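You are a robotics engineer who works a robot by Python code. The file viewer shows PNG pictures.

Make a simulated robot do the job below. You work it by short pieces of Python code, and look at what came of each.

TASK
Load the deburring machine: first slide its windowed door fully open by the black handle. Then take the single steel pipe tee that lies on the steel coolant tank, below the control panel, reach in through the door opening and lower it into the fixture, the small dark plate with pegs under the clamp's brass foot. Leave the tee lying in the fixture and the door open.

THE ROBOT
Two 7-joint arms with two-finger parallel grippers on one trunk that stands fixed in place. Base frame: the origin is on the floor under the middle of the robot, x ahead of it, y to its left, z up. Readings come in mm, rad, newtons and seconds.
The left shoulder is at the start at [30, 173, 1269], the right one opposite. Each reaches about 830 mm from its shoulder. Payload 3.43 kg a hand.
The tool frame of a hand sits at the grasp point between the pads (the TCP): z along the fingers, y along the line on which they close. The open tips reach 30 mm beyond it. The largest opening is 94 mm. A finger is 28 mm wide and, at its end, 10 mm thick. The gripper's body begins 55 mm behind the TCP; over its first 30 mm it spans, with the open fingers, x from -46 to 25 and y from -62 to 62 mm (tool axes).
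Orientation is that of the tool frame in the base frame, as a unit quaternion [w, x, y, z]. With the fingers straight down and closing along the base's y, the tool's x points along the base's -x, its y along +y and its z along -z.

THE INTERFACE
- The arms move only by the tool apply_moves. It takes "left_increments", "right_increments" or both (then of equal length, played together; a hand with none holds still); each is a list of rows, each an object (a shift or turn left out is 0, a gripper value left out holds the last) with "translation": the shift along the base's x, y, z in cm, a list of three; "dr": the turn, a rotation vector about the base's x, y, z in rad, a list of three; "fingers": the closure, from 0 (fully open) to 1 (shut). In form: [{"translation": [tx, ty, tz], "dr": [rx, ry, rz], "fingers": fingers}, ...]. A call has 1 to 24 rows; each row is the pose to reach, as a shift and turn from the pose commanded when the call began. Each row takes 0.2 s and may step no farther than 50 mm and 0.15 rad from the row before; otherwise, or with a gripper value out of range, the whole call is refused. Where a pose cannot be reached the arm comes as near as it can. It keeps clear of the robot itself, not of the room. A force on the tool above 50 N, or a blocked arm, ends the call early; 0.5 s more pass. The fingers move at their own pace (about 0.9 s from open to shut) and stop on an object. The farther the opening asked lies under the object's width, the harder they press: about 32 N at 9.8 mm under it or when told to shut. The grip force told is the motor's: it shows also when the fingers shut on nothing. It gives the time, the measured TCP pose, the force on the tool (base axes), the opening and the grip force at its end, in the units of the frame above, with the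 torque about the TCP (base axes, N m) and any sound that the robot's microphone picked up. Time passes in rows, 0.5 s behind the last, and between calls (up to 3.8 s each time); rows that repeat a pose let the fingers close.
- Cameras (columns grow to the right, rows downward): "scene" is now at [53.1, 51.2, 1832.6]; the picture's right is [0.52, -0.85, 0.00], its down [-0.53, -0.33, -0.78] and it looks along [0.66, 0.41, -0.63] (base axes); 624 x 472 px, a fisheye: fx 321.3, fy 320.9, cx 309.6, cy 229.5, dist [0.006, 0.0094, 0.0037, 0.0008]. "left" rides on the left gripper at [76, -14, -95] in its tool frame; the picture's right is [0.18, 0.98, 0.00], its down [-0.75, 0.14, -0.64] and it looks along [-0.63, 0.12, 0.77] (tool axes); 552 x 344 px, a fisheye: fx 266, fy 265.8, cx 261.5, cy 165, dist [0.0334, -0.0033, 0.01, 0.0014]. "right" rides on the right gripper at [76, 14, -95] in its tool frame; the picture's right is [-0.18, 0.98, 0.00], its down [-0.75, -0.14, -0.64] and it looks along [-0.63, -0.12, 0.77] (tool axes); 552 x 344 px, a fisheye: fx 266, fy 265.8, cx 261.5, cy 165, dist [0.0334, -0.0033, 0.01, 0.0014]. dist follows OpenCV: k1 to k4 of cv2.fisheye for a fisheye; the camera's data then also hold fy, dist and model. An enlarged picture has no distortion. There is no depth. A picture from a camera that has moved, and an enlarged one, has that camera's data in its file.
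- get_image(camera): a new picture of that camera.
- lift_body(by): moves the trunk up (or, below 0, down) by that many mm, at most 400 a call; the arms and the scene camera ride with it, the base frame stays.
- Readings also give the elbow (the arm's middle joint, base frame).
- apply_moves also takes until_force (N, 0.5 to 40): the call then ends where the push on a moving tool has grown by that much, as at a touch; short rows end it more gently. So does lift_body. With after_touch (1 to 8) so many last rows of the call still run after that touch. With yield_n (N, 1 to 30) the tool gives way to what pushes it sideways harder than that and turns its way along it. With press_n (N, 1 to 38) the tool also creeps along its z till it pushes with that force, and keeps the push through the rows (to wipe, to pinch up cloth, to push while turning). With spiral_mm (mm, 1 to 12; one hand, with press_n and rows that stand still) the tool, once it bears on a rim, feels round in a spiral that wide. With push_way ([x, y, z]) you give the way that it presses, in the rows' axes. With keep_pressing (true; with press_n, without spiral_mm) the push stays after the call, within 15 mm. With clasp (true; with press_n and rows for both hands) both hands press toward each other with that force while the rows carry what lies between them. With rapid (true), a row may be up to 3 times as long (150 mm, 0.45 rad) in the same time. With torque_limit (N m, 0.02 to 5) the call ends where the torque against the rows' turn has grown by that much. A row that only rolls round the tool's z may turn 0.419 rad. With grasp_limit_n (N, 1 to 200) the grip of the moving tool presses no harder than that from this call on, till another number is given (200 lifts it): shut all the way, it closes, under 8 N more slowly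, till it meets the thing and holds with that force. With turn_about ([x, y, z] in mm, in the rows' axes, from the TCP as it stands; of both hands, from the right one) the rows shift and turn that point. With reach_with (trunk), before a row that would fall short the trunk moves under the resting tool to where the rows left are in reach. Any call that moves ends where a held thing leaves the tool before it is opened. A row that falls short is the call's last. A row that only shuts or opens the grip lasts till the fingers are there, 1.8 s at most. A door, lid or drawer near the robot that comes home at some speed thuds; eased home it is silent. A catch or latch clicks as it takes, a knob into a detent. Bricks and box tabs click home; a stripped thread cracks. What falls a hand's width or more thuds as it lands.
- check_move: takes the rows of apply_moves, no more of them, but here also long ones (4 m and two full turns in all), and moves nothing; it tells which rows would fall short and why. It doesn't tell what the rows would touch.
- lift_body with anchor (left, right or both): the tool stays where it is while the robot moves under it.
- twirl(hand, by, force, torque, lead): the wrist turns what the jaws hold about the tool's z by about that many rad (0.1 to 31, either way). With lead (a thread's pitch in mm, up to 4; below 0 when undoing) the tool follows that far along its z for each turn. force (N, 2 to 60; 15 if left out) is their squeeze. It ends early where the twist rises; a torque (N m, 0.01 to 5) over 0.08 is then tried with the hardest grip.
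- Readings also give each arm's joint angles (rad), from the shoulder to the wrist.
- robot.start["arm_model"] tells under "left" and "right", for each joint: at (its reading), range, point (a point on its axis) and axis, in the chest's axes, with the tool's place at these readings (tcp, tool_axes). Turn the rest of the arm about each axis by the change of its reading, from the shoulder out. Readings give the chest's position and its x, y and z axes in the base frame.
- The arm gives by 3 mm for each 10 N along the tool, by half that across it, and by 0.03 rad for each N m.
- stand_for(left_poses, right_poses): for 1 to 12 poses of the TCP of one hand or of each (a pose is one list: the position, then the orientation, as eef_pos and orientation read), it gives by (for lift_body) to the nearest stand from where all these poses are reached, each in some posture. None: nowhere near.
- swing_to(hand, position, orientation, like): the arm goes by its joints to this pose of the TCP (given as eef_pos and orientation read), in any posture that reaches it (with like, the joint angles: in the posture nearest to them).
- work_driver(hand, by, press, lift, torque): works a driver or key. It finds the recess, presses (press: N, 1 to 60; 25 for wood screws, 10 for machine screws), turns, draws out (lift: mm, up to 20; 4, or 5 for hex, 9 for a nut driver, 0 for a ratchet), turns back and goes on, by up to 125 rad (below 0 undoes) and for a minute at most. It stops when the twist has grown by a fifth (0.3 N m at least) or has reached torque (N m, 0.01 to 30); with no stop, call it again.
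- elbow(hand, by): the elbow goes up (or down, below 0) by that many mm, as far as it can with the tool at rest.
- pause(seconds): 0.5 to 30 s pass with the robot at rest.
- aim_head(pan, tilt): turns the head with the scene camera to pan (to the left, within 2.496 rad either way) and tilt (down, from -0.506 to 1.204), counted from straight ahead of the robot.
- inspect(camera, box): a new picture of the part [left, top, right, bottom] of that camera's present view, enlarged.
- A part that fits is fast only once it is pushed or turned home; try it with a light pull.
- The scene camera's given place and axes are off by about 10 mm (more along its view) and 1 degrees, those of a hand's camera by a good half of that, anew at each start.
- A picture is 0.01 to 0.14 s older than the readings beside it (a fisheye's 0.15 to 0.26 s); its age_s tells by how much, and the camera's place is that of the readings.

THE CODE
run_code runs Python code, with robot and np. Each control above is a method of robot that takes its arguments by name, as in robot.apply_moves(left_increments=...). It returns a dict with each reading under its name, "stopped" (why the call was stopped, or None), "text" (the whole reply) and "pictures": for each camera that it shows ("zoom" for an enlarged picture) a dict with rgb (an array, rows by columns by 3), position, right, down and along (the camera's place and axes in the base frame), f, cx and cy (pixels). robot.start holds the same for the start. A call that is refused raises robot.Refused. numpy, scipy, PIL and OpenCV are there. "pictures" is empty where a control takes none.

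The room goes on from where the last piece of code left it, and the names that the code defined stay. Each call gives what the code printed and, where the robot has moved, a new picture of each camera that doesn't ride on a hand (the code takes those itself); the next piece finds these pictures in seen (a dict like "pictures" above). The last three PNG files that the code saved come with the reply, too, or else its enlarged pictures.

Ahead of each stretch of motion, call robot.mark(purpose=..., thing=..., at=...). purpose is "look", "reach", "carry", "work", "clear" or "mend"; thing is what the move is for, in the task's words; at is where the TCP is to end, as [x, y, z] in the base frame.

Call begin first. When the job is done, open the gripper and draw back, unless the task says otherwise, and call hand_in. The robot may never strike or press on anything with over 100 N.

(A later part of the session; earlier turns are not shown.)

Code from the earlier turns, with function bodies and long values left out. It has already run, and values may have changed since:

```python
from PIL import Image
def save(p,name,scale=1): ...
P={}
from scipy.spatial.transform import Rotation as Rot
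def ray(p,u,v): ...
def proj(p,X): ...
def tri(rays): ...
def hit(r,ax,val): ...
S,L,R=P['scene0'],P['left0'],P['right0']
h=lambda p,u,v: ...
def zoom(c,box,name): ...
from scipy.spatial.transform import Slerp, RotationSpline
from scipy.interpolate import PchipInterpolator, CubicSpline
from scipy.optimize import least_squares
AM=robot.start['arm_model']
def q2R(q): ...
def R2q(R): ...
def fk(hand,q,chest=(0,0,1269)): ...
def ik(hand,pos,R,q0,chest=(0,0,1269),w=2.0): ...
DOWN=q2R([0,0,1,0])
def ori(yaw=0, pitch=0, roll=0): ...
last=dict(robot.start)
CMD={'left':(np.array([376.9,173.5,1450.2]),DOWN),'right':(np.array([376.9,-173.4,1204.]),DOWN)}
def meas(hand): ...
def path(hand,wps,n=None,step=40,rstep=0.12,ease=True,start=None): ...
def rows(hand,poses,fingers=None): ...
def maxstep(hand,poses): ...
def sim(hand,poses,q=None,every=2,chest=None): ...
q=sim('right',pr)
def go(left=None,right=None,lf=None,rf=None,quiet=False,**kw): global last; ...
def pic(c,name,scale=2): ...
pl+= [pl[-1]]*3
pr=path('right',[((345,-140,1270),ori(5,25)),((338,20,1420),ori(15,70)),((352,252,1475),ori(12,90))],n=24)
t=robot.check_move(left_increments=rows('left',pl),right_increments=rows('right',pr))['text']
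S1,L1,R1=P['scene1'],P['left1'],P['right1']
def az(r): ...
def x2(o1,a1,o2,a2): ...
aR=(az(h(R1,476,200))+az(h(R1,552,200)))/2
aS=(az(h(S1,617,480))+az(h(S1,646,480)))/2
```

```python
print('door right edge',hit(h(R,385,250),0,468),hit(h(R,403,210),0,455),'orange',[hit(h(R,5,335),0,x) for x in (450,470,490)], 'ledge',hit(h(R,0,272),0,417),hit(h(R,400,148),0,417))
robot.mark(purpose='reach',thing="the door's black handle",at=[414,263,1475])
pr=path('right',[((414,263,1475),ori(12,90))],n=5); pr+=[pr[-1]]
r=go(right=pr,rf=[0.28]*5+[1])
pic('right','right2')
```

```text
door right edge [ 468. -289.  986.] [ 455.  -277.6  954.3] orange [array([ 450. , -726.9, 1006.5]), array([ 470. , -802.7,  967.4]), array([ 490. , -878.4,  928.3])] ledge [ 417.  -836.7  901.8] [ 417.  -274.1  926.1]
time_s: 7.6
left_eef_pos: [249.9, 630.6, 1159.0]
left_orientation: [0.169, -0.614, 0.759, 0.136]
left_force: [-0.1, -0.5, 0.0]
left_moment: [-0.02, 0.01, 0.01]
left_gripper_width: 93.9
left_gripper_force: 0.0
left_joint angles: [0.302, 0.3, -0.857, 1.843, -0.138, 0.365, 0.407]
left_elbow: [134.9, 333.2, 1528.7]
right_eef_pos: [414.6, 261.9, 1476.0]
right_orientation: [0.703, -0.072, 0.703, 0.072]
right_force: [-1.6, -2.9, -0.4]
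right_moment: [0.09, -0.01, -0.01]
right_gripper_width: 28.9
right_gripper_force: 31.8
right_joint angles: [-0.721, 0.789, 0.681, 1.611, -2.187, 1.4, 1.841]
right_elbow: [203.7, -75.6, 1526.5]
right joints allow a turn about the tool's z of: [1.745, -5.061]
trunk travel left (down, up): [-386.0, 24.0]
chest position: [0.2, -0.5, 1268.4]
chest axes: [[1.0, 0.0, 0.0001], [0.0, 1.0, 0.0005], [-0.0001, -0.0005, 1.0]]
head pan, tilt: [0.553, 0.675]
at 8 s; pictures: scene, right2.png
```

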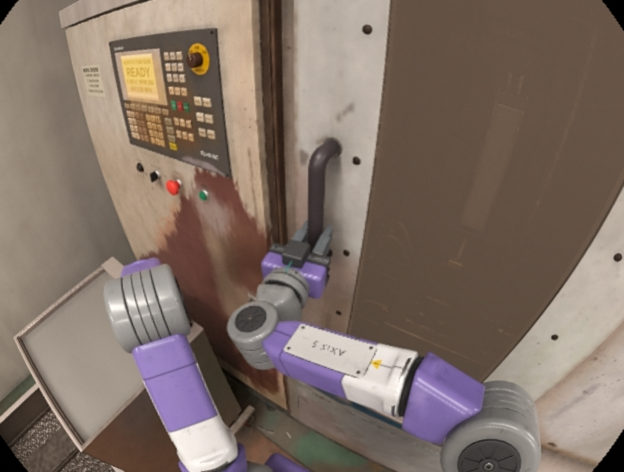

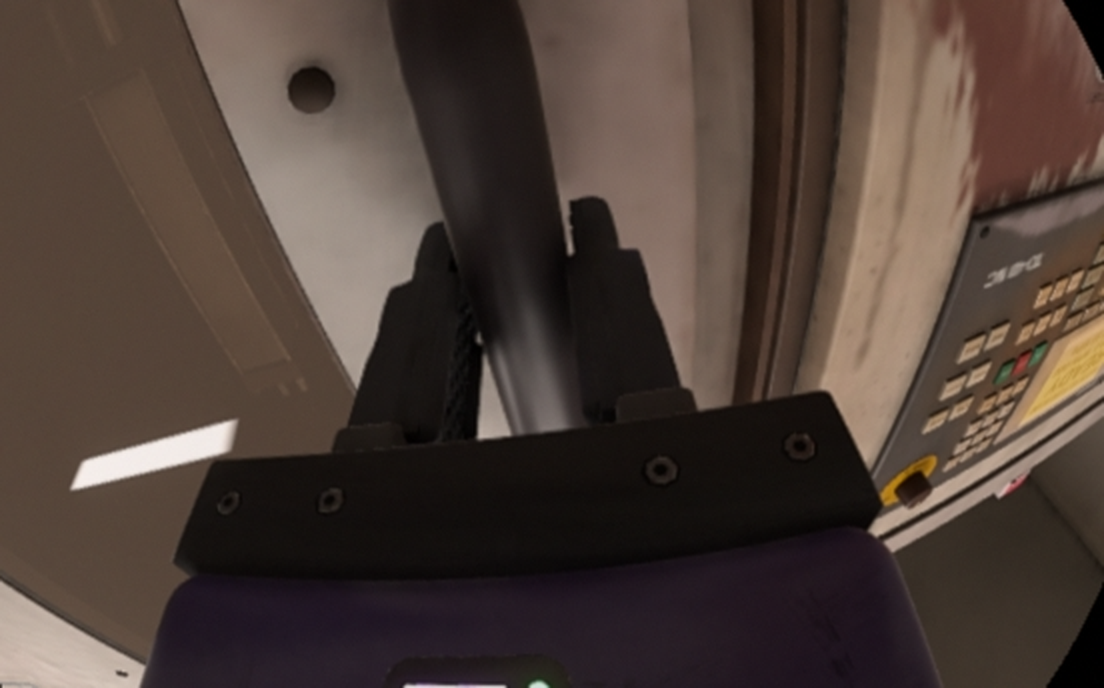

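```python
p0,R0=CMD['right']
pr=path('right',[(p0+[0,-400,0],R0)],n=18)
t=robot.check_move(right_increments=rows('right',path('right',[(p0+[0,-620,0],R0)],n=20)))['text'];print(t)
if t.startswith('every row'):
    robot.mark(purpose='work',thing="the windowed door, by its black handle",at=[414,-137,1475])
    r=go(right=pr,yield_n=10)
    pic('right','right3');pic('scene','scene3')
```

```text
every row is in reach
time_s: 11.6
left_eef_pos: [249.4, 634.0, 1158.2]
left_orientation: [0.167, -0.615, 0.759, 0.134]
left_force: [0.3, 0.4, 0.5]
left_moment: [-0.01, -0.02, 0.04]
left_gripper_width: 93.9
left_gripper_force: 0.0
left_joint angles: [0.302, 0.3, -0.857, 1.841, -0.138, 0.367, 0.407]
left_elbow: [134.9, 333.2, 1528.7]
right_eef_pos: [411.1, -125.6, 1475.5]
right_orientation: [0.7, -0.087, 0.704, 0.086]
right_force: [-2.9, 16.4, 0.2]
right_moment: [0.13, 0.21, 0.43]
right_gripper_width: 26.9
right_gripper_force: 32.2
right_joint angles: [-0.312, -0.365, 0.026, 2.456, -2.892, 0.443, 2.594]
right_elbow: [-48.3, -300.5, 1551.8]
right joints allow a turn about the tool's z of: [1.92, -5.585]
trunk travel left (down, up): [-386.0, 24.0]
chest position: [-0.4, 3.4, 1268.1]
chest axes: [[1.0, 0.0, 0.0002], [0.0, 1.0, -0.0026], [-0.0002, 0.0026, 1.0]]
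head pan, tilt: [0.553, 0.675]
at 12 s; pictures: scene, right3.png, scene3.png
```

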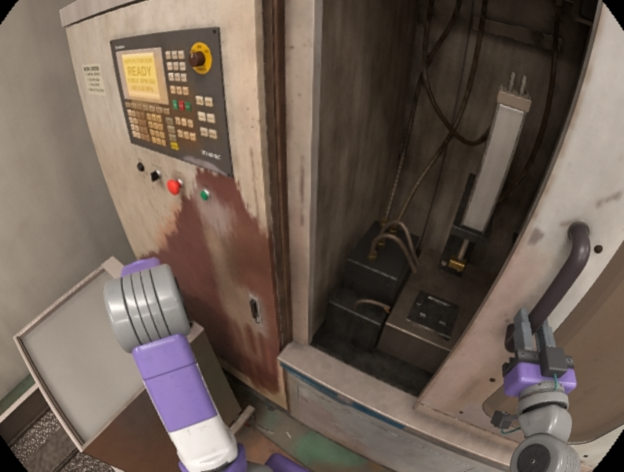

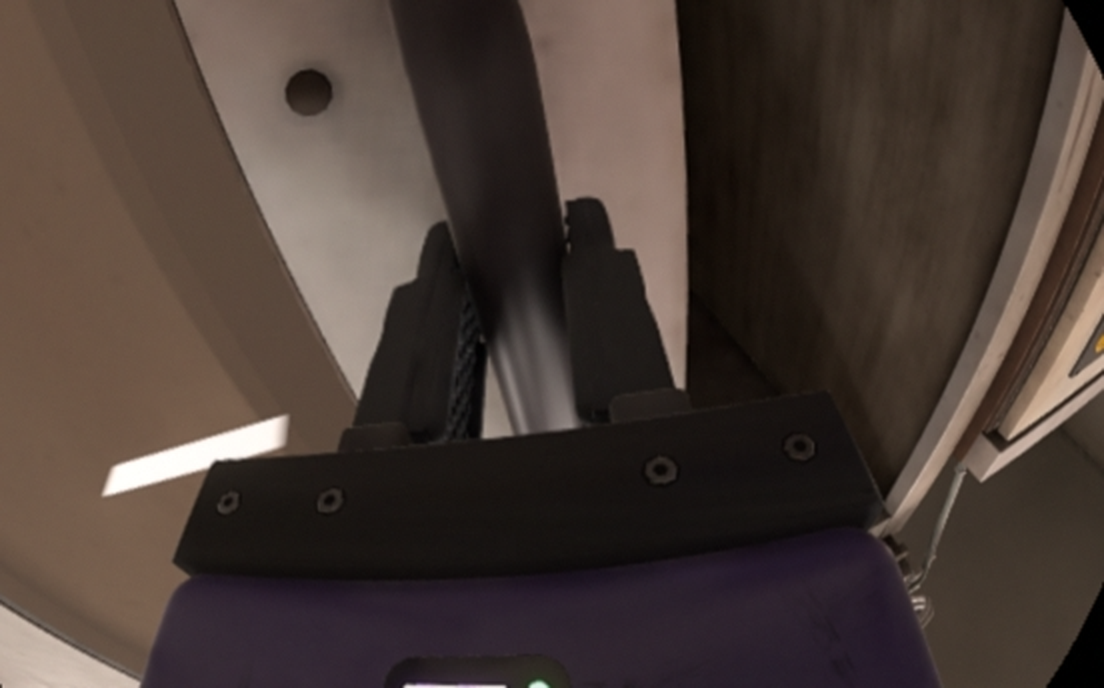

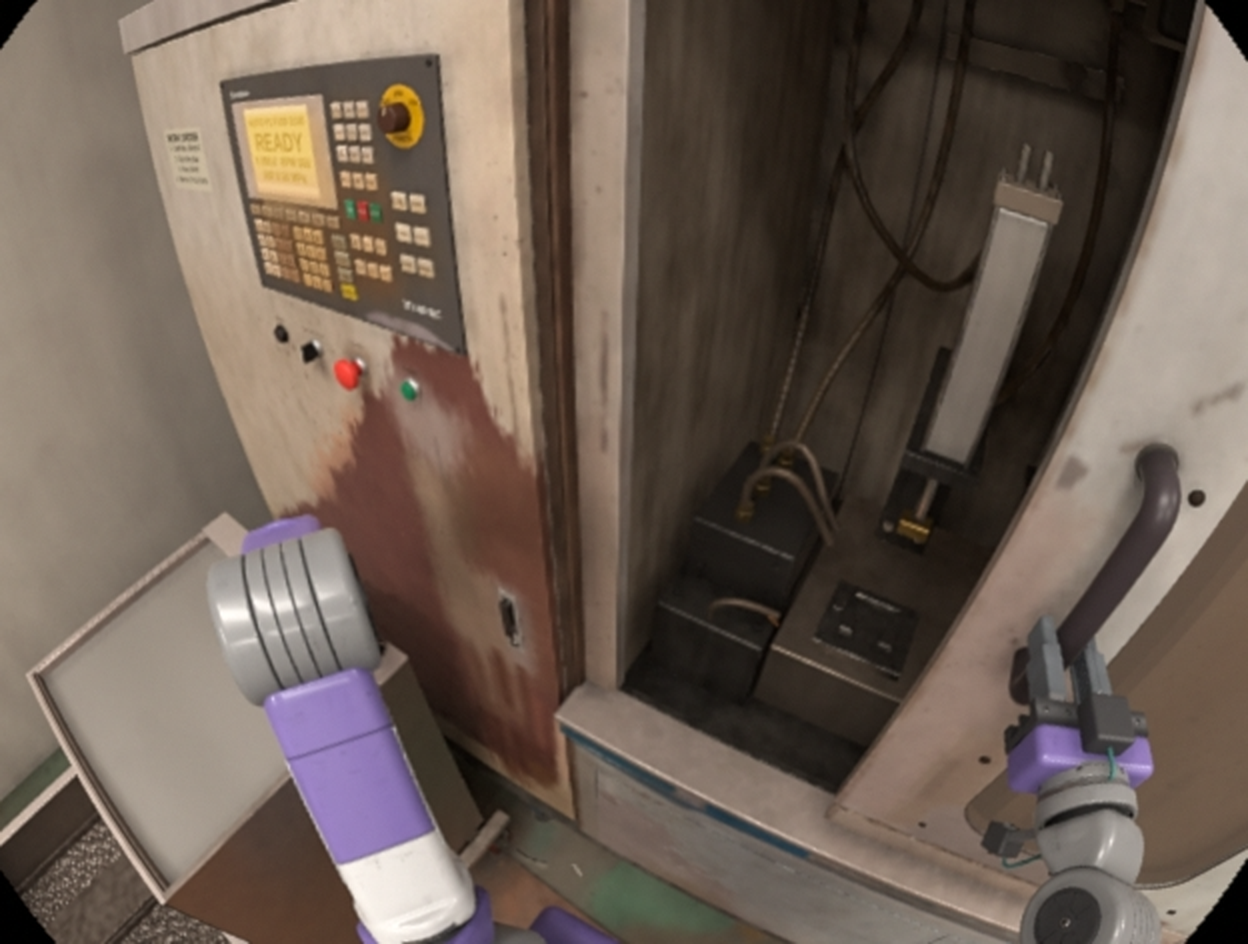

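```python
p0,R0=CMD['right']
pr=path('right',[(p0+[-1,-220,0],R0)],n=22,ease=False)
t=robot.check_move(right_increments=rows('right',pr))['text'];print(t)
if t.startswith('every row'):
    robot.mark(purpose='work',thing="the windowed door, by its black handle",at=[411,-260,1475])
    r=go(right=pr,yield_n=10,until_force=18)
    pic('right','right4');pic('scene','scene4')
```

```text
every row is in reach
time_s: 16.3
left_eef_pos: [249.4, 633.8, 1158.3]
left_orientation: [0.168, -0.615, 0.758, 0.135]
left_force: [-0.7, 0.9, 0.5]
left_moment: [-0.02, -0.01, -0.02]
left_gripper_width: 93.9
left_gripper_force: 0.2
left_joint angles: [0.302, 0.3, -0.857, 1.841, -0.138, 0.367, 0.407]
left_elbow: [133.5, 332.3, 1530.2]
right_eef_pos: [411.4, -210.4, 1475.1]
right_orientation: [0.698, -0.096, 0.704, 0.094]
right_force: [1.3, 5.7, 0.1]
right_moment: [0.05, -0.17, 0.28]
right_gripper_width: 26.9
right_gripper_force: 32.4
right_joint angles: [-0.796, -0.574, -0.576, 2.396, -2.855, 0.258, 2.232]
right_elbow: [-60.0, -385.7, 1495.9]
right joints allow a turn about the tool's z of: [2.269, -5.236]
trunk travel left (down, up): [-386.0, 24.0]
chest position: [-0.3, 3.4, 1268.1]
chest axes: [[1.0, -0.0001, 0.0001], [0.0001, 1.0, -0.0026], [-0.0001, 0.0026, 1.0]]
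head pan, tilt: [0.553, 0.675]
stopped in row 11 (right hand): the force on the tool changed by as much as was asked; the commanded pose now lies on the row's line, as far along as the tool got
at 16 s; pictures: scene, right4.png, scene4.png
```

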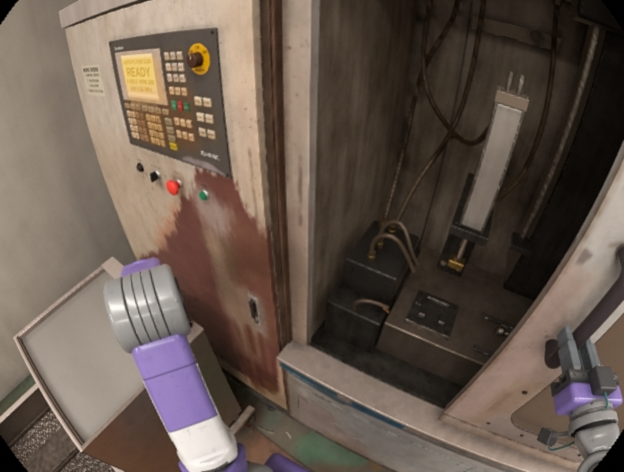

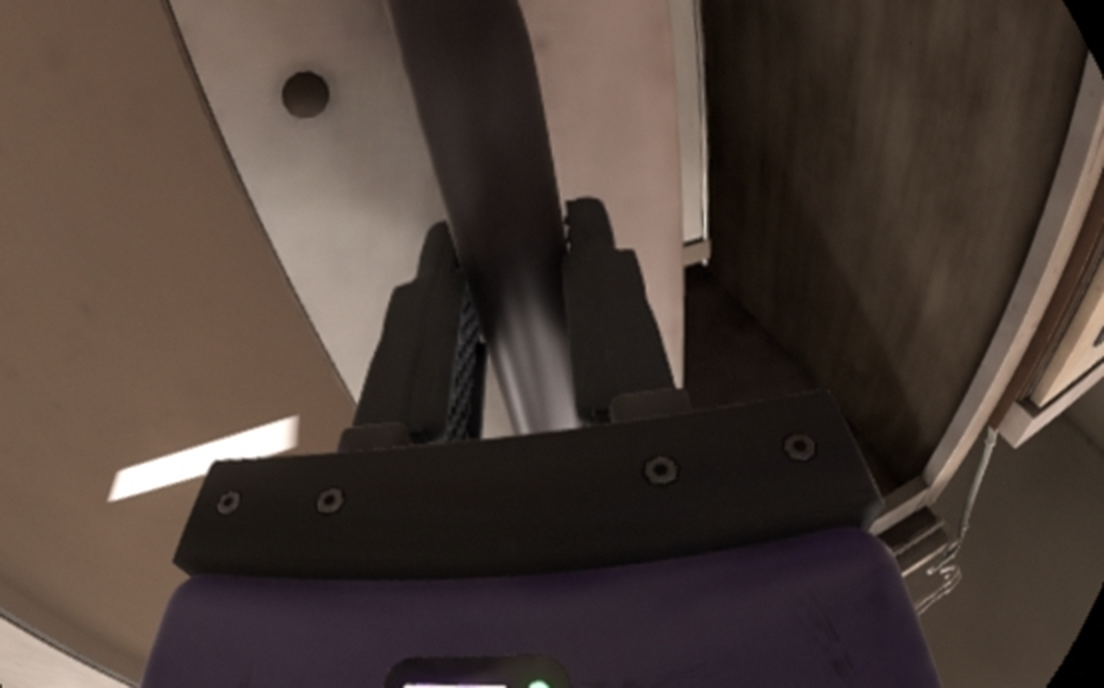

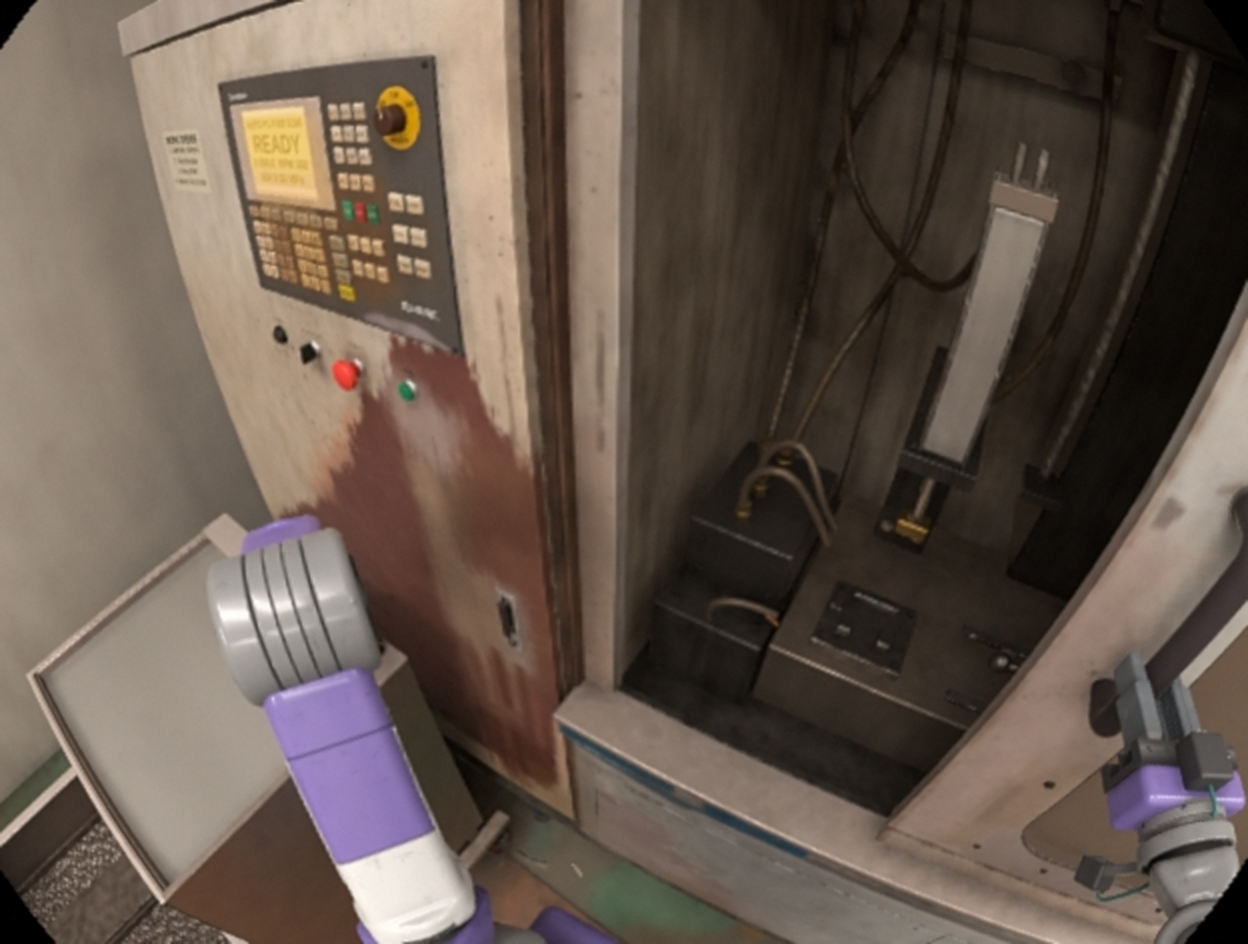

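```python
zoom('scene',[395,270,475,350],'zf4')
robot.mark(purpose='look',thing="the door's end stop",at=[411,-210,1475])
r=robot.aim_head(pan=-0.45,tilt=0.75); last.update(r); print(r['text'])
pic('scene','scene5')
print(P['scene5']['position'])
```

```text
zf4 (624, 624, 3) {'position': array([  52.9,   55.7, 1832.5]), 'right': array([ 0.5247, -0.8513,  0.0023]), 'down': array([-0.5324, -0.3302, -0.7794]), 'along': array([ 0.6642,  0.4077, -0.6265]), 'f': 1942.5, 'cx': -531.3, 'cy': -235.8, 'age_s': 0.181}
time_s: 17.9
left_eef_pos: [250.9, 634.3, 1158.2]
left_orientation: [0.168, -0.615, 0.758, 0.135]
left_force: [-0.4, 0.0, 0.4]
left_moment: [0.01, 0.01, 0.0]
left_gripper_width: 93.9
left_gripper_force: 0.1
left_joint angles: [0.302, 0.3, -0.857, 1.841, -0.138, 0.367, 0.407]
left_elbow: [132.5, 329.4, 1531.3]
right_eef_pos: [411.4, -210.4, 1475.1]
right_orientation: [0.698, -0.095, 0.703, 0.094]
right_force: [0.6, 10.9, 2.1]
right_moment: [-0.05, -0.02, -0.06]
right_gripper_width: 26.9
right_gripper_force: 32.2
right_joint angles: [-0.791, -0.571, -0.571, 2.396, -2.852, 0.258, 2.232]
right_elbow: [-61.9, -383.5, 1498.5]
trunk travel left (down, up): [-386.0, 24.0]
chest position: [0.5, 3.3, 1268.9]
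chest axes: [[1.0, 0.0, 0.0], [0.0, 1.0, -0.0018], [0.0, 0.0018, 1.0]]
head pan, tilt: [-0.45, 0.752]
[  54.5  -37.8 1825.4]
at 18 s; pictures: scene, zf4.png, scene5.png
```

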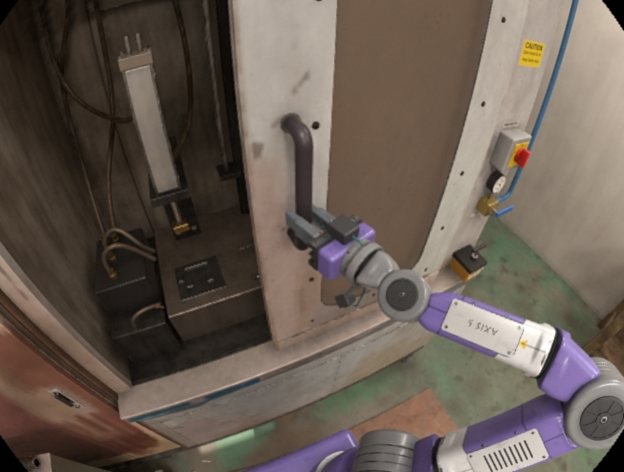

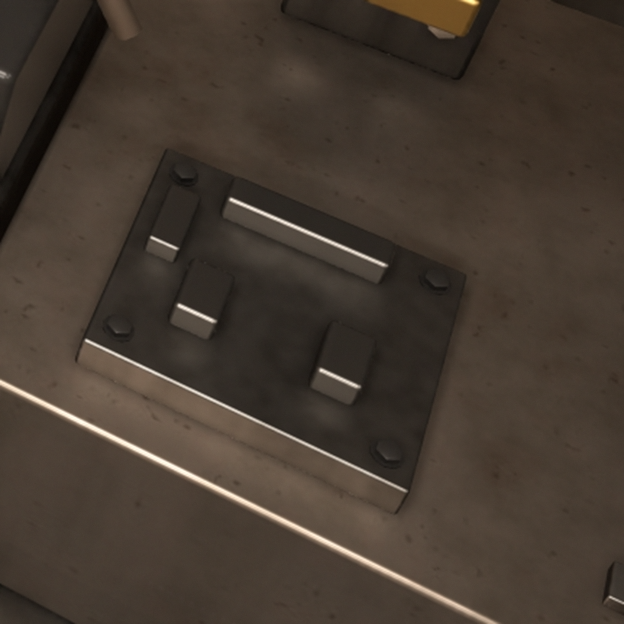

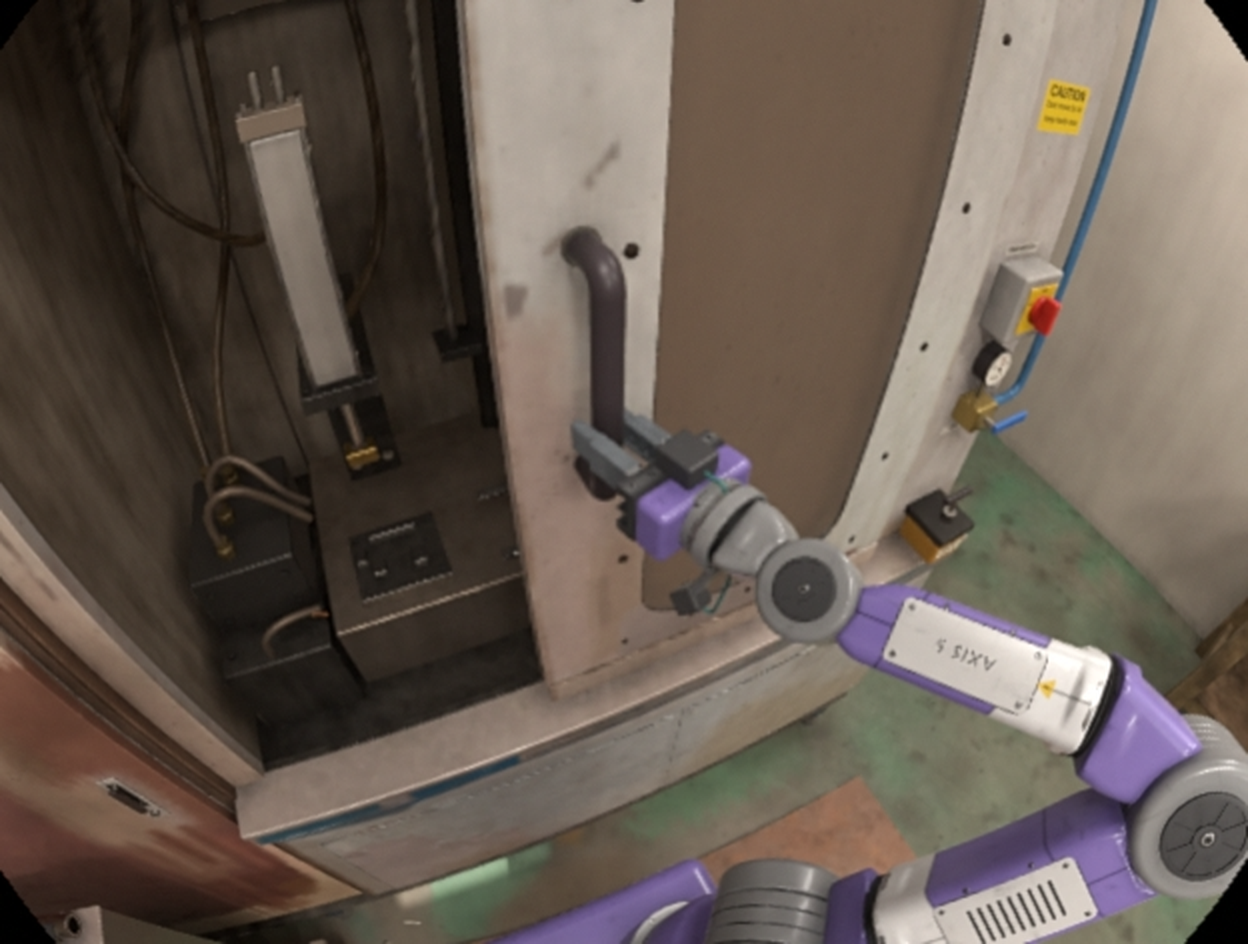

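```python
zoom('scene',[400,110,560,300],'ze5');zoom('scene',[165,240,235,310],'zf5');zoom('scene',[230,290,310,370],'zj5')
S5=P['scene5']
print('door edge',hit(h(S5,1040,60),0,468),hit(h(S5,876,548),0,468),'box',hit(h(S5,1000,265),0,490),hit(h(S5,905,510),0,490),'left edge',hit(h(S5,555,685),0,468))
```

```text
ze5 (624, 624, 3) {'position': array([  54.5,  -37.8, 1825.4]), 'right': array([-0.4353, -0.9003,  0.0016]), 'down': array([-0.6151,  0.2961, -0.7307]), 'along': array([ 0.6574, -0.3191, -0.6827]), 'f': 804.6, 'cx': -221.4, 'cy': 398.1, 'age_s': 0.183}
zf5 (624, 624, 3) {'position': array([  54.5,  -37.8, 1825.4]), 'right': array([-0.4353, -0.9003,  0.0016]), 'down': array([-0.6151,  0.2961, -0.7307]), 'along': array([ 0.6574, -0.3191, -0.6827]), 'f': 2327.8, 'cx': 1161.0, 'cy': -47.0, 'age_s': 0.183}
zj5 (624, 624, 3) {'position': array([  54.5,  -37.8, 1825.4]), 'right': array([-0.4353, -0.9003,  0.0016]), 'down': array([-0.6151,  0.2961, -0.7307]), 'along': array([ 0.6574, -0.3191, -0.6827]), 'f': 2175.6, 'cx': 604.4, 'cy': -415.2, 'age_s': 0.183}
door edge [ 468.  -758.  1795.4] [ 468.  -747.5  973.2] box [ 490.  -833.2 1505.1] [ 490.  -827.6 1012.6] left edge [ 468.  -137.9 1001. ]
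at 18 s; pictures: ze5.png, zf5.png, zj5.png
```

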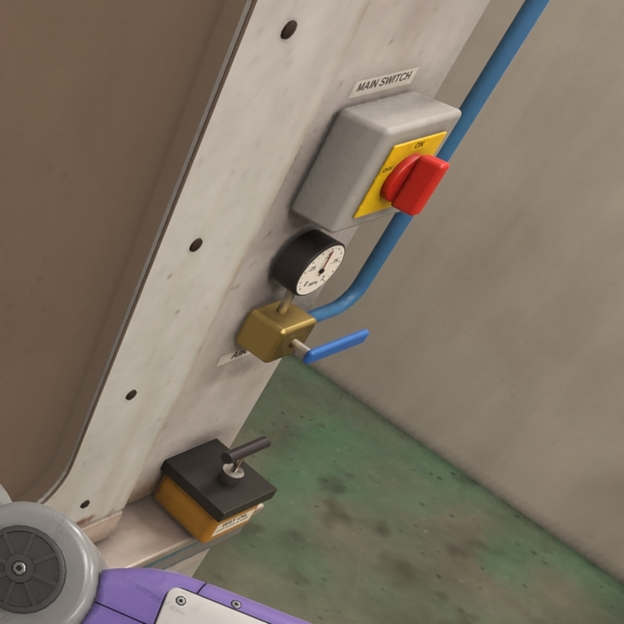

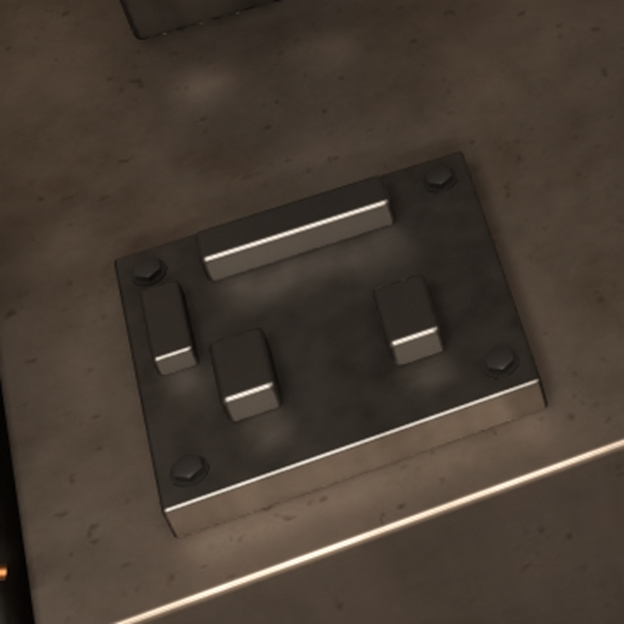

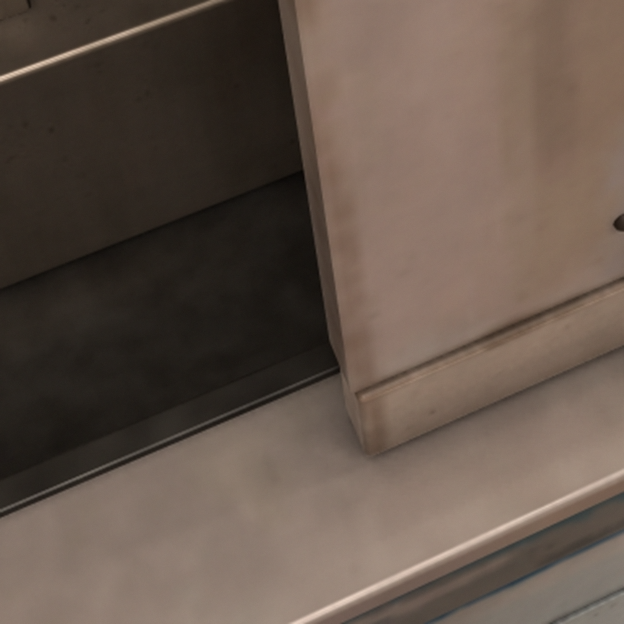

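```python
p0,R0=CMD['right']
pr=path('right',[(p0+[0,-70,0],R0)],n=14,ease=False)
robot.mark(purpose='work',thing="the windowed door, by its black handle",at=[411,-212,1475])
r=go(right=pr,until_force=28)
zoom('scene',[230,290,310,370],'zj6')
print(hit(ray(P['zj5'],370,455),2,955),hit(ray(P['zj6'],370,455),2,955))
```

```text
time_s: 19.6
left_eef_pos: [250.1, 634.9, 1158.4]
left_orientation: [0.167, -0.615, 0.758, 0.135]
left_force: [0.5, -0.8, -1.1]
left_moment: [-0.03, -0.01, 0.01]
left_gripper_width: 93.9
left_gripper_force: 0.0
left_joint angles: [0.3, 0.3, -0.859, 1.841, -0.138, 0.368, 0.407]
left_elbow: [130.3, 334.6, 1530.7]
right_eef_pos: [411.5, -210.7, 1475.0]
right_orientation: [0.696, -0.108, 0.702, 0.106]
right_force: [2.6, 9.9, 3.1]
right_moment: [0.04, -0.12, -0.09]
right_gripper_width: 26.9
right_gripper_force: 31.8
right_joint angles: [-0.867, -0.609, -0.63, 2.382, -2.77, 0.225, 2.107]
right_elbow: [-58.2, -397.9, 1487.7]
right joints allow a turn about the tool's z of: [2.269, -5.236]
trunk travel left (down, up): [-385.0, 25.0]
chest position: [0.6, 4.2, 1268.5]
chest axes: [[1.0, 0.0, -0.0003], [0.0, 1.0, -0.0025], [0.0003, 0.0025, 1.0]]
head pan, tilt: [-0.45, 0.752]
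stopped in row 6 (right hand): the force on the tool changed by as much as was asked; the commanded pose now lies on the row's line, as far along as the tool got
zj6 (624, 624, 3) {'position': array([  55. ,  -36.5, 1824.8]), 'right': array([-0.4353, -0.9003,  0.0024]), 'down': array([-0.6153,  0.2955, -0.7308]), 'along': array([ 0.6572, -0.3196, -0.6826]), 'f': 2175.6, 'cx': 604.4, 'cy': -415.2, 'age_s': 0.155}
[ 463.5 -130.3  955. ] [ 463.5 -129.6  955. ]
at 20 s; pictures: scene, zj6.png
```

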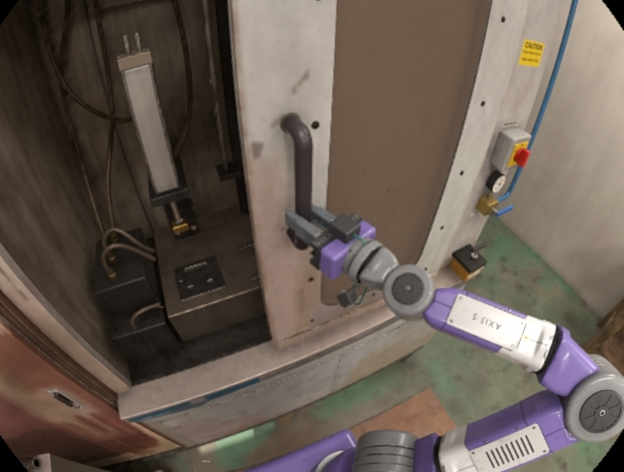

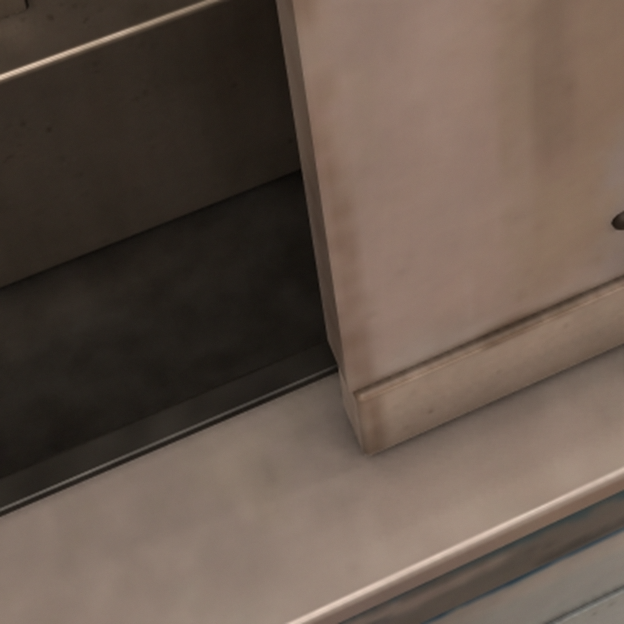

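```python
Z4,Z5=P['zf4'],P['zf5']; S4=P['scene4']
F={'BL':((165,149),(116,261)),'BR':((465,273),(462,152)),'FR':((407,490),(538,380)),'FL':((85,340),(166,510)),
'barL':((228,198),(205,260)),'barR':((387,265),(387,202)),'pegL_l':((177,305),(225,399)),'pegL_r':((216,321),(272,384)),
'pegR_l':((319,369),(392,343)),'pegR_r':((360,386),(437,329)),'end_l':((151,237),(155,358)),'end_r':((178,248),(190,348))}
for k,(a,b) in F.items(): print(k,tri([ray(Z4,*a),ray(Z5,*b)]))
print('foot',tri([h(S4,911,527),h(S5,361,458)]))
print('bracket',tri([h(S4,901,466),h(S5,305,414)]),tri([h(S4,970,492),h(S5,378,394)]))
print('ledge',tri([h(S4,556,716),h(S5,243,838)]))
print('jamb',tri([h(S4,618,690),h(S5,262,772)]))
zoom('scene',[90,160,260,340],'zi6'); zoom('left',[170,0,280,110],'zt6')
```

```text
BL (array([ 857.4,   93.9, 1002.9]), [7.6, 7.6])
BR (array([860.4, -62.3, 998.7]), [7.0, 7.0])
FR (array([ 709.4,  -60.5, 1005.6]), [6.5, 6.5])
FL (array([ 709.2,   92.9, 1007.7]), [6.9, 6.9])
barL (array([ 824.5,   55.6, 1020.3]), [7.0, 7.0])
barR (array([ 819.7,  -24.1, 1024.6]), [6.8, 6.8])
pegL_l (array([ 737.5,   59.5, 1027.8]), [7.1, 7.1])
pegL_r (array([ 739.8,   40.7, 1025.1]), [6.6, 6.6])
pegR_l (array([ 738.9,   -8.9, 1025.2]), [7.0, 7.0])
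pegR_r (array([ 742.1,  -28. , 1021.3]), [6.4, 6.4])
end_l (array([ 771.9,   82.5, 1027.6]), [7.1, 7.1])
end_r (array([ 777. ,   69. , 1021.6]), [6.7, 6.7])
foot (array([ 779.4,   17.1, 1234.9]), [4.0, 4.0])
bracket (array([ 702.7,   59.1, 1384.1]), [6.2, 6.2]) (array([ 718.8,  -32.8, 1370.7]), [5.2, 5.2])
ledge (array([436.1, 406.4, 893.4]), [6.1, 6.1])
jamb (array([509.2, 332.1, 943.9]), [7.6, 7.6])
zi6 (624, 624, 3) {'position': array([  55. ,  -36.5, 1824.8]), 'right': array([-0.4353, -0.9003,  0.0024]), 'down': array([-0.6153,  0.2955, -0.7308]), 'along': array([ 0.6572, -0.3196, -0.6826]), 'f': 901.7, 'cx': 764.4, 'cy': 236.9, 'age_s': 0.155}
zt6 (552, 552, 3) {'position': array([ 242.5,  526.1, 1212.4]), 'right': array([-0.9961,  0.0399, -0.0782]), 'down': array([-0.0531,  0.4348,  0.899 ]), 'along': array([ 0.0699,  0.8997, -0.431 ]), 'f': 1053.6, 'cx': 448.2, 'cy': 772.8, 'age_s': 0.183}
at 20 s; pictures: zi6.png, zt6.png
```

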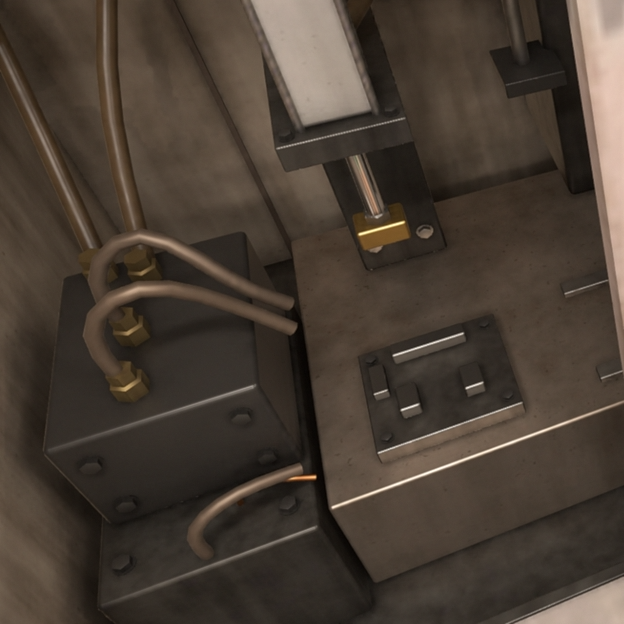

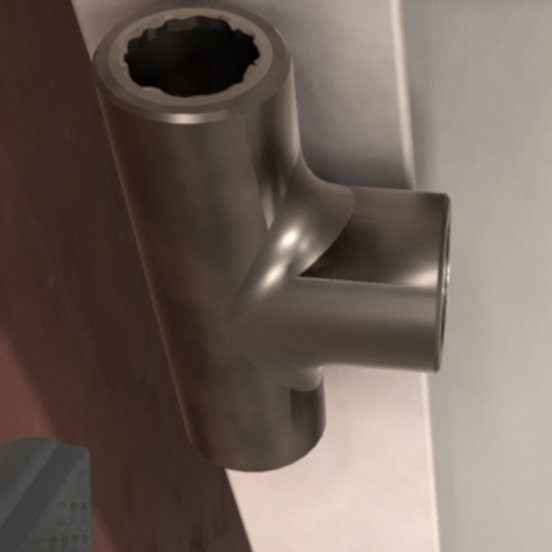

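```python
zoom('left',[325,105,445,240],'zfr'); zoom('left',[70,75,200,210],'zfl'); zoom('scene',[10,425,70,472],'zts')
def totool(p,hand):
    pos,R_=meas(hand); q=dict(p); Ri=R_.inv()
    q['position']=Ri.apply(p['position']-pos)
    for k in ('right','down','along'): q[k]=Ri.apply(p[k])
    return q
print(totool(P['zfr'],'left')['position'])
for n in ('zfr','zfl'):
    im=(255*(P[n]['rgb']/255.)**0.55).astype(np.uint8); Image.fromarray(im).resize((1104,1104),Image.LANCZOS).save(n+'.png')
```

```text
zfr (552, 552, 3) {'position': array([ 242.5,  526.1, 1212.4]), 'right': array([-0.9961,  0.0399, -0.0782]), 'down': array([-0.0531,  0.4348,  0.899 ]), 'along': array([ 0.0699,  0.8997, -0.431 ]), 'f': 906.4, 'cx': -211.0, 'cy': 243.6, 'age_s': 0.183}
zfl (552, 552, 3) {'position': array([ 242.5,  526.1, 1212.4]), 'right': array([-0.9961,  0.0399, -0.0782]), 'down': array([-0.0531,  0.4348,  0.899 ]), 'along': array([ 0.0699,  0.8997, -0.431 ]), 'f': 839.6, 'cx': 749.6, 'cy': 366.8, 'age_s': 0.183}
zts (624, 624, 3) {'position': array([  55. ,  -36.5, 1824.8]), 'right': array([-0.4353, -0.9003,  0.0024]), 'down': array([-0.6153,  0.2955, -0.7308]), 'along': array([ 0.6572, -0.3196, -0.6826]), 'f': 493.5, 'cx': 1058.2, 'cy': -434.6, 'age_s': 0.155}
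[ 75.39625169 -15.0416591  -94.34168603]
at 20 s; pictures: zts.png, zfr.png, zfl.png
```

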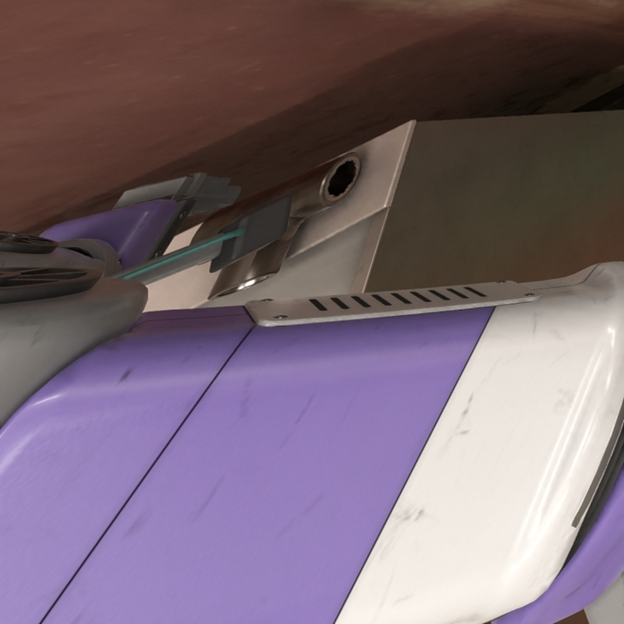

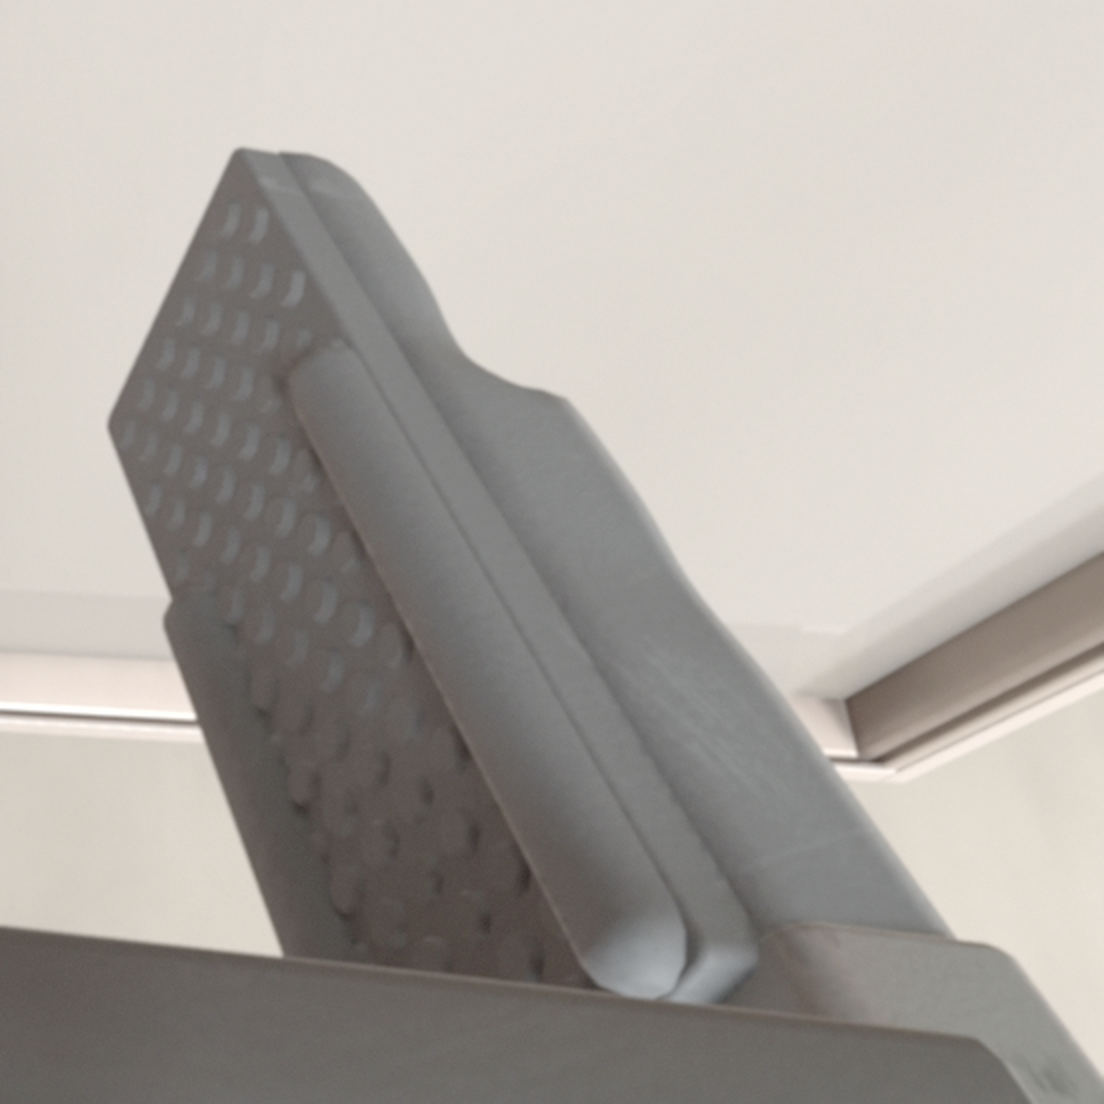

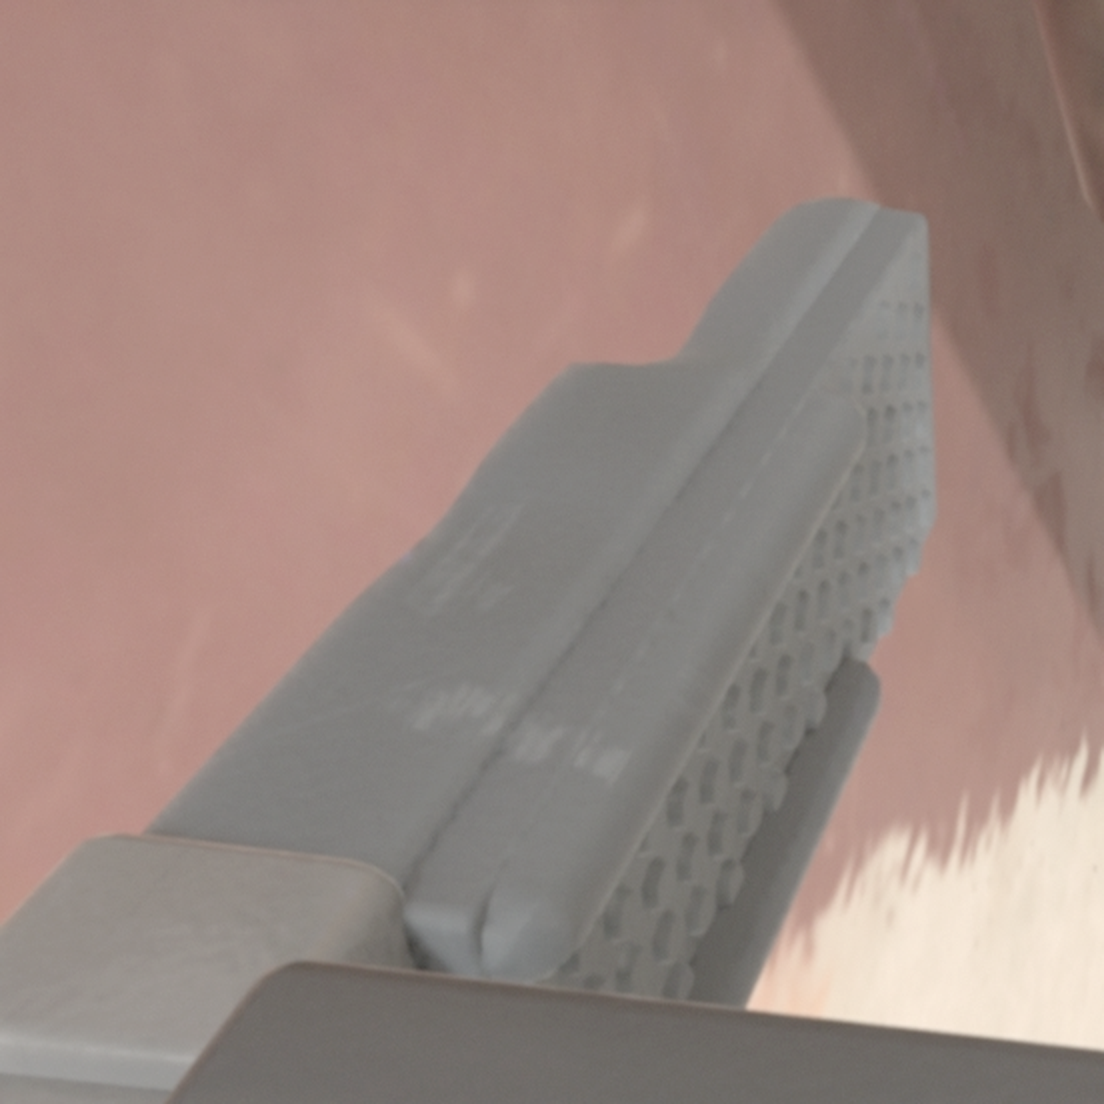

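```python
def corr(p,e):
    M=np.c_[p['right'],p['down'],p['along']]; u,_,vt=np.linalg.svd(M); M=u@vt
    M2=M@Rot.from_rotvec(e[3:]).as_matrix(); q=dict(p)
    q['position']=np.array(p['position'])+M@e[:3]; q['right'],q['down'],q['along']=M2.T
    return q
def nomtool(p):
    q=dict(p); q['position']=np.array([76.,-14.3,-95.])
    a=np.radians(10.6); b=np.arcsin(0.6415)
    q['right']=np.array([np.sin(a),np.cos(a),0]); q['along']=np.array([-np.sin(b)*np.cos(a),np.sin(b)*np.sin(a),np.cos(b)]); q['down']=np.cross(q['along'],q['right'])
    return q
tt=totool(P['zfr'],'left'); print(tt['right'],tt['along'],nomtool(tt)['right'],nomtool(tt)['along'])
Z1=dict(L); Z1.update(f=740.5,cx=-573.8,cy=741.4); [Z1.pop(k) for k in ('fy','dist','model')]
H=lambda u,v:((u+.5)/2-.5,(v+.5)/2-.5)
def sh(p): q=dict(p); q['position']=p['position']+np.array([3,472.3,0]); return q
R2=P['right2']; ZS=P['zts']
OBS={
'a':[('s',S,H(670,709)),('l',L,H(544,132)),('r',R,H(1050,196)),('s',sh(S5),H(625,640)),('s',sh(S4),H(976,846))],
'b':[('s',S,H(739,744)),('l',L,H(436,116)),('r',R,H(949,204)),('s',sh(S4),H(1043,870))],
'c':[('s',S,H(806,775)),('l',L,H(339,104)),('r',R,H(828,216))],
'd':[('s',S,H(875,805)),('l',L,H(244,97)),('r',R,H(672,236))],
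'e':[('l',L,H(156,97)),('r',R,H(500,267)),('s',sh(S5),H(851,539))],
'f':[('s',S,H(678,626)),('l',L,H(566,228)),('s',sh(S5),H(623,558)),('s',sh(S4),H(1049,785))],
'g':[('s',S1,H(693,506)),('r',R1,H(361,57)),('r',R2,H(311,89))],
'h':[('s',S1,H(714,321)),('r',R1,H(475,398)),('s',sh(S5),H(631,250))],
'i':[('l',L,H(37,170)),('s',S1,H(1014,771)),('s',sh(S5),H(885,455))],
'ledge':[('s',S,H(556,716)),('l',L,H(689,92)),('r',R,H(1096,88)),('s',S5,H(243,838))],
'green':[('s',S1,H(406,391)),('r',R1,H(1034,33))],
'teeend':[('l',Z1,(163,325)),('l',P['zt1'],(190,61)),('s',ZS,(342,178))],
'tankc':[('l',Z1,(63,353)),('s',ZS,(415,121)),('s',S1,H(407,657))],
'tankc2':[('l',Z1,(137,240)),('s',ZS,(389,208))],
'tankf':[('s',S1,H(224,515)),('l',L1,H(480,394))],
}
for k,(a,b) in F.items(): OBS[k]=[('s',Z4,a),('s',Z5,b)]
TIP=[(nomtool(P['zfr']),H(238,148),(14,1,30)),(nomtool(P['zfr']),H(108,424),(-14,1,30)),(nomtool(P['zfl']),H(925,213),(14,-1,30)),(nomtool(P['zfl']),H(937,520),(-14,-1,30))]
def BA(OBS):
    keys=list(OBS); X0=np.array([tri([ray(p,*uv) for c,p,uv in OBS[k]])[0] for k in keys]); idx={'s':0,'l':1,'r':2}
    def f(x):
        E=x[:18].reshape(3,6); X=x[19:].reshape(-1,3); res=[]
        for k,Xk in zip(keys,X):
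            for c,p,uv in OBS[k]:
                o,d=ray(corr(p,E[idx[c]]),*uv); dist=np.linalg.norm(Xk-o)
                res+=list(np.cross(Xk-o,d)/np.hypot(0.7,dist*0.002))
        for p,uv,t in TIP:
            o,d=ray(corr(p,E[1]),*uv); res+=list(np.cross(np.array([t[0],t[1]*(47+x[18]),t[2]])-o,d)/0.7)
        res+=list(E[0]/np.r_[6,6,10,.012,.012,.012])+list(E[1]/np.r_[3.5,3.5,6,.007,.007,.007])+list(E[2]/np.r_[3.5,3.5,6,.007,.007,.007])+[x[18]/2]
        return np.array(res)
    s=least_squares(f,np.r_[np.zeros(19),X0.ravel()],x_scale='jac',max_nfev=15)
    return s.x[:18].reshape(3,6),dict(zip(keys,s.x[19:].reshape(-1,3))),s
E,X,s=BA(OBS); np.set_printoptions(suppress=True,precision=4)
print(E,s.x[18],s.cost,np.abs(s.fun).max())
for k in X: print(k,X[k].round(1))
```

```text
[1.83530186e-01 9.82974516e-01 4.82082645e-04] [-0.63131528  0.11747066  0.76664774] [0.18395135 0.98293535 0.        ] [-0.63055303  0.11800479  0.76712303]
[[ 1.0838 -3.1143  0.2743 -0.0088  0.0089 -0.0075]
 [-0.9537  1.6081  3.3889  0.0007 -0.0007  0.0063]
 [-2.8099  2.2012 -0.321   0.0016 -0.0013  0.0045]] 0.940132350854055 12.382470506133567 1.4253005823313314
a [ 471.9  212.7 1024.9]
b [ 471.7  104.  1024.3]
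c [ 471.1    3.1 1023.9]
d [ 470.8 -102.5 1024.6]
e [ 470.8 -208.7 1031.4]
f [ 471.5  219.8 1224.4]
g [ 469.1  219.  1420.3]
h [ 471.8  218.7 1612.5]
i [ 470.3 -207.8 1222.8]
ledge [418.4 381.8 918.9]
green [ 441.8  573.6 1442.5]
teeend [317.1 653.8 997.2]
tankc [345.3 619.3 975.4]
tankc2 [278.5 624.1 968.4]
tankf [ 344.8 1186.8  994. ]
BL [ 837.5   81.4 1015.5]
BR [ 836.8  -71.4 1016.4]
FR [ 688.1  -69.1 1026.1]
FL [ 689.8   80.4 1024.5]
barL [ 803.9   44.  1034.7]
barR [ 798.1  -33.8 1040.7]
pegL_l [ 719.5   48.1 1041.8]
pegL_r [ 719.6   29.6 1041.9]
pegR_l [ 720.   -18.9 1040.9]
pegR_r [ 720.6  -37.4 1040.1]
end_l [ 753.4   70.5 1040.9]
end_r [ 756.    57.1 1037.8]
at 20 s; pictures: none, as the robot has not moved
```

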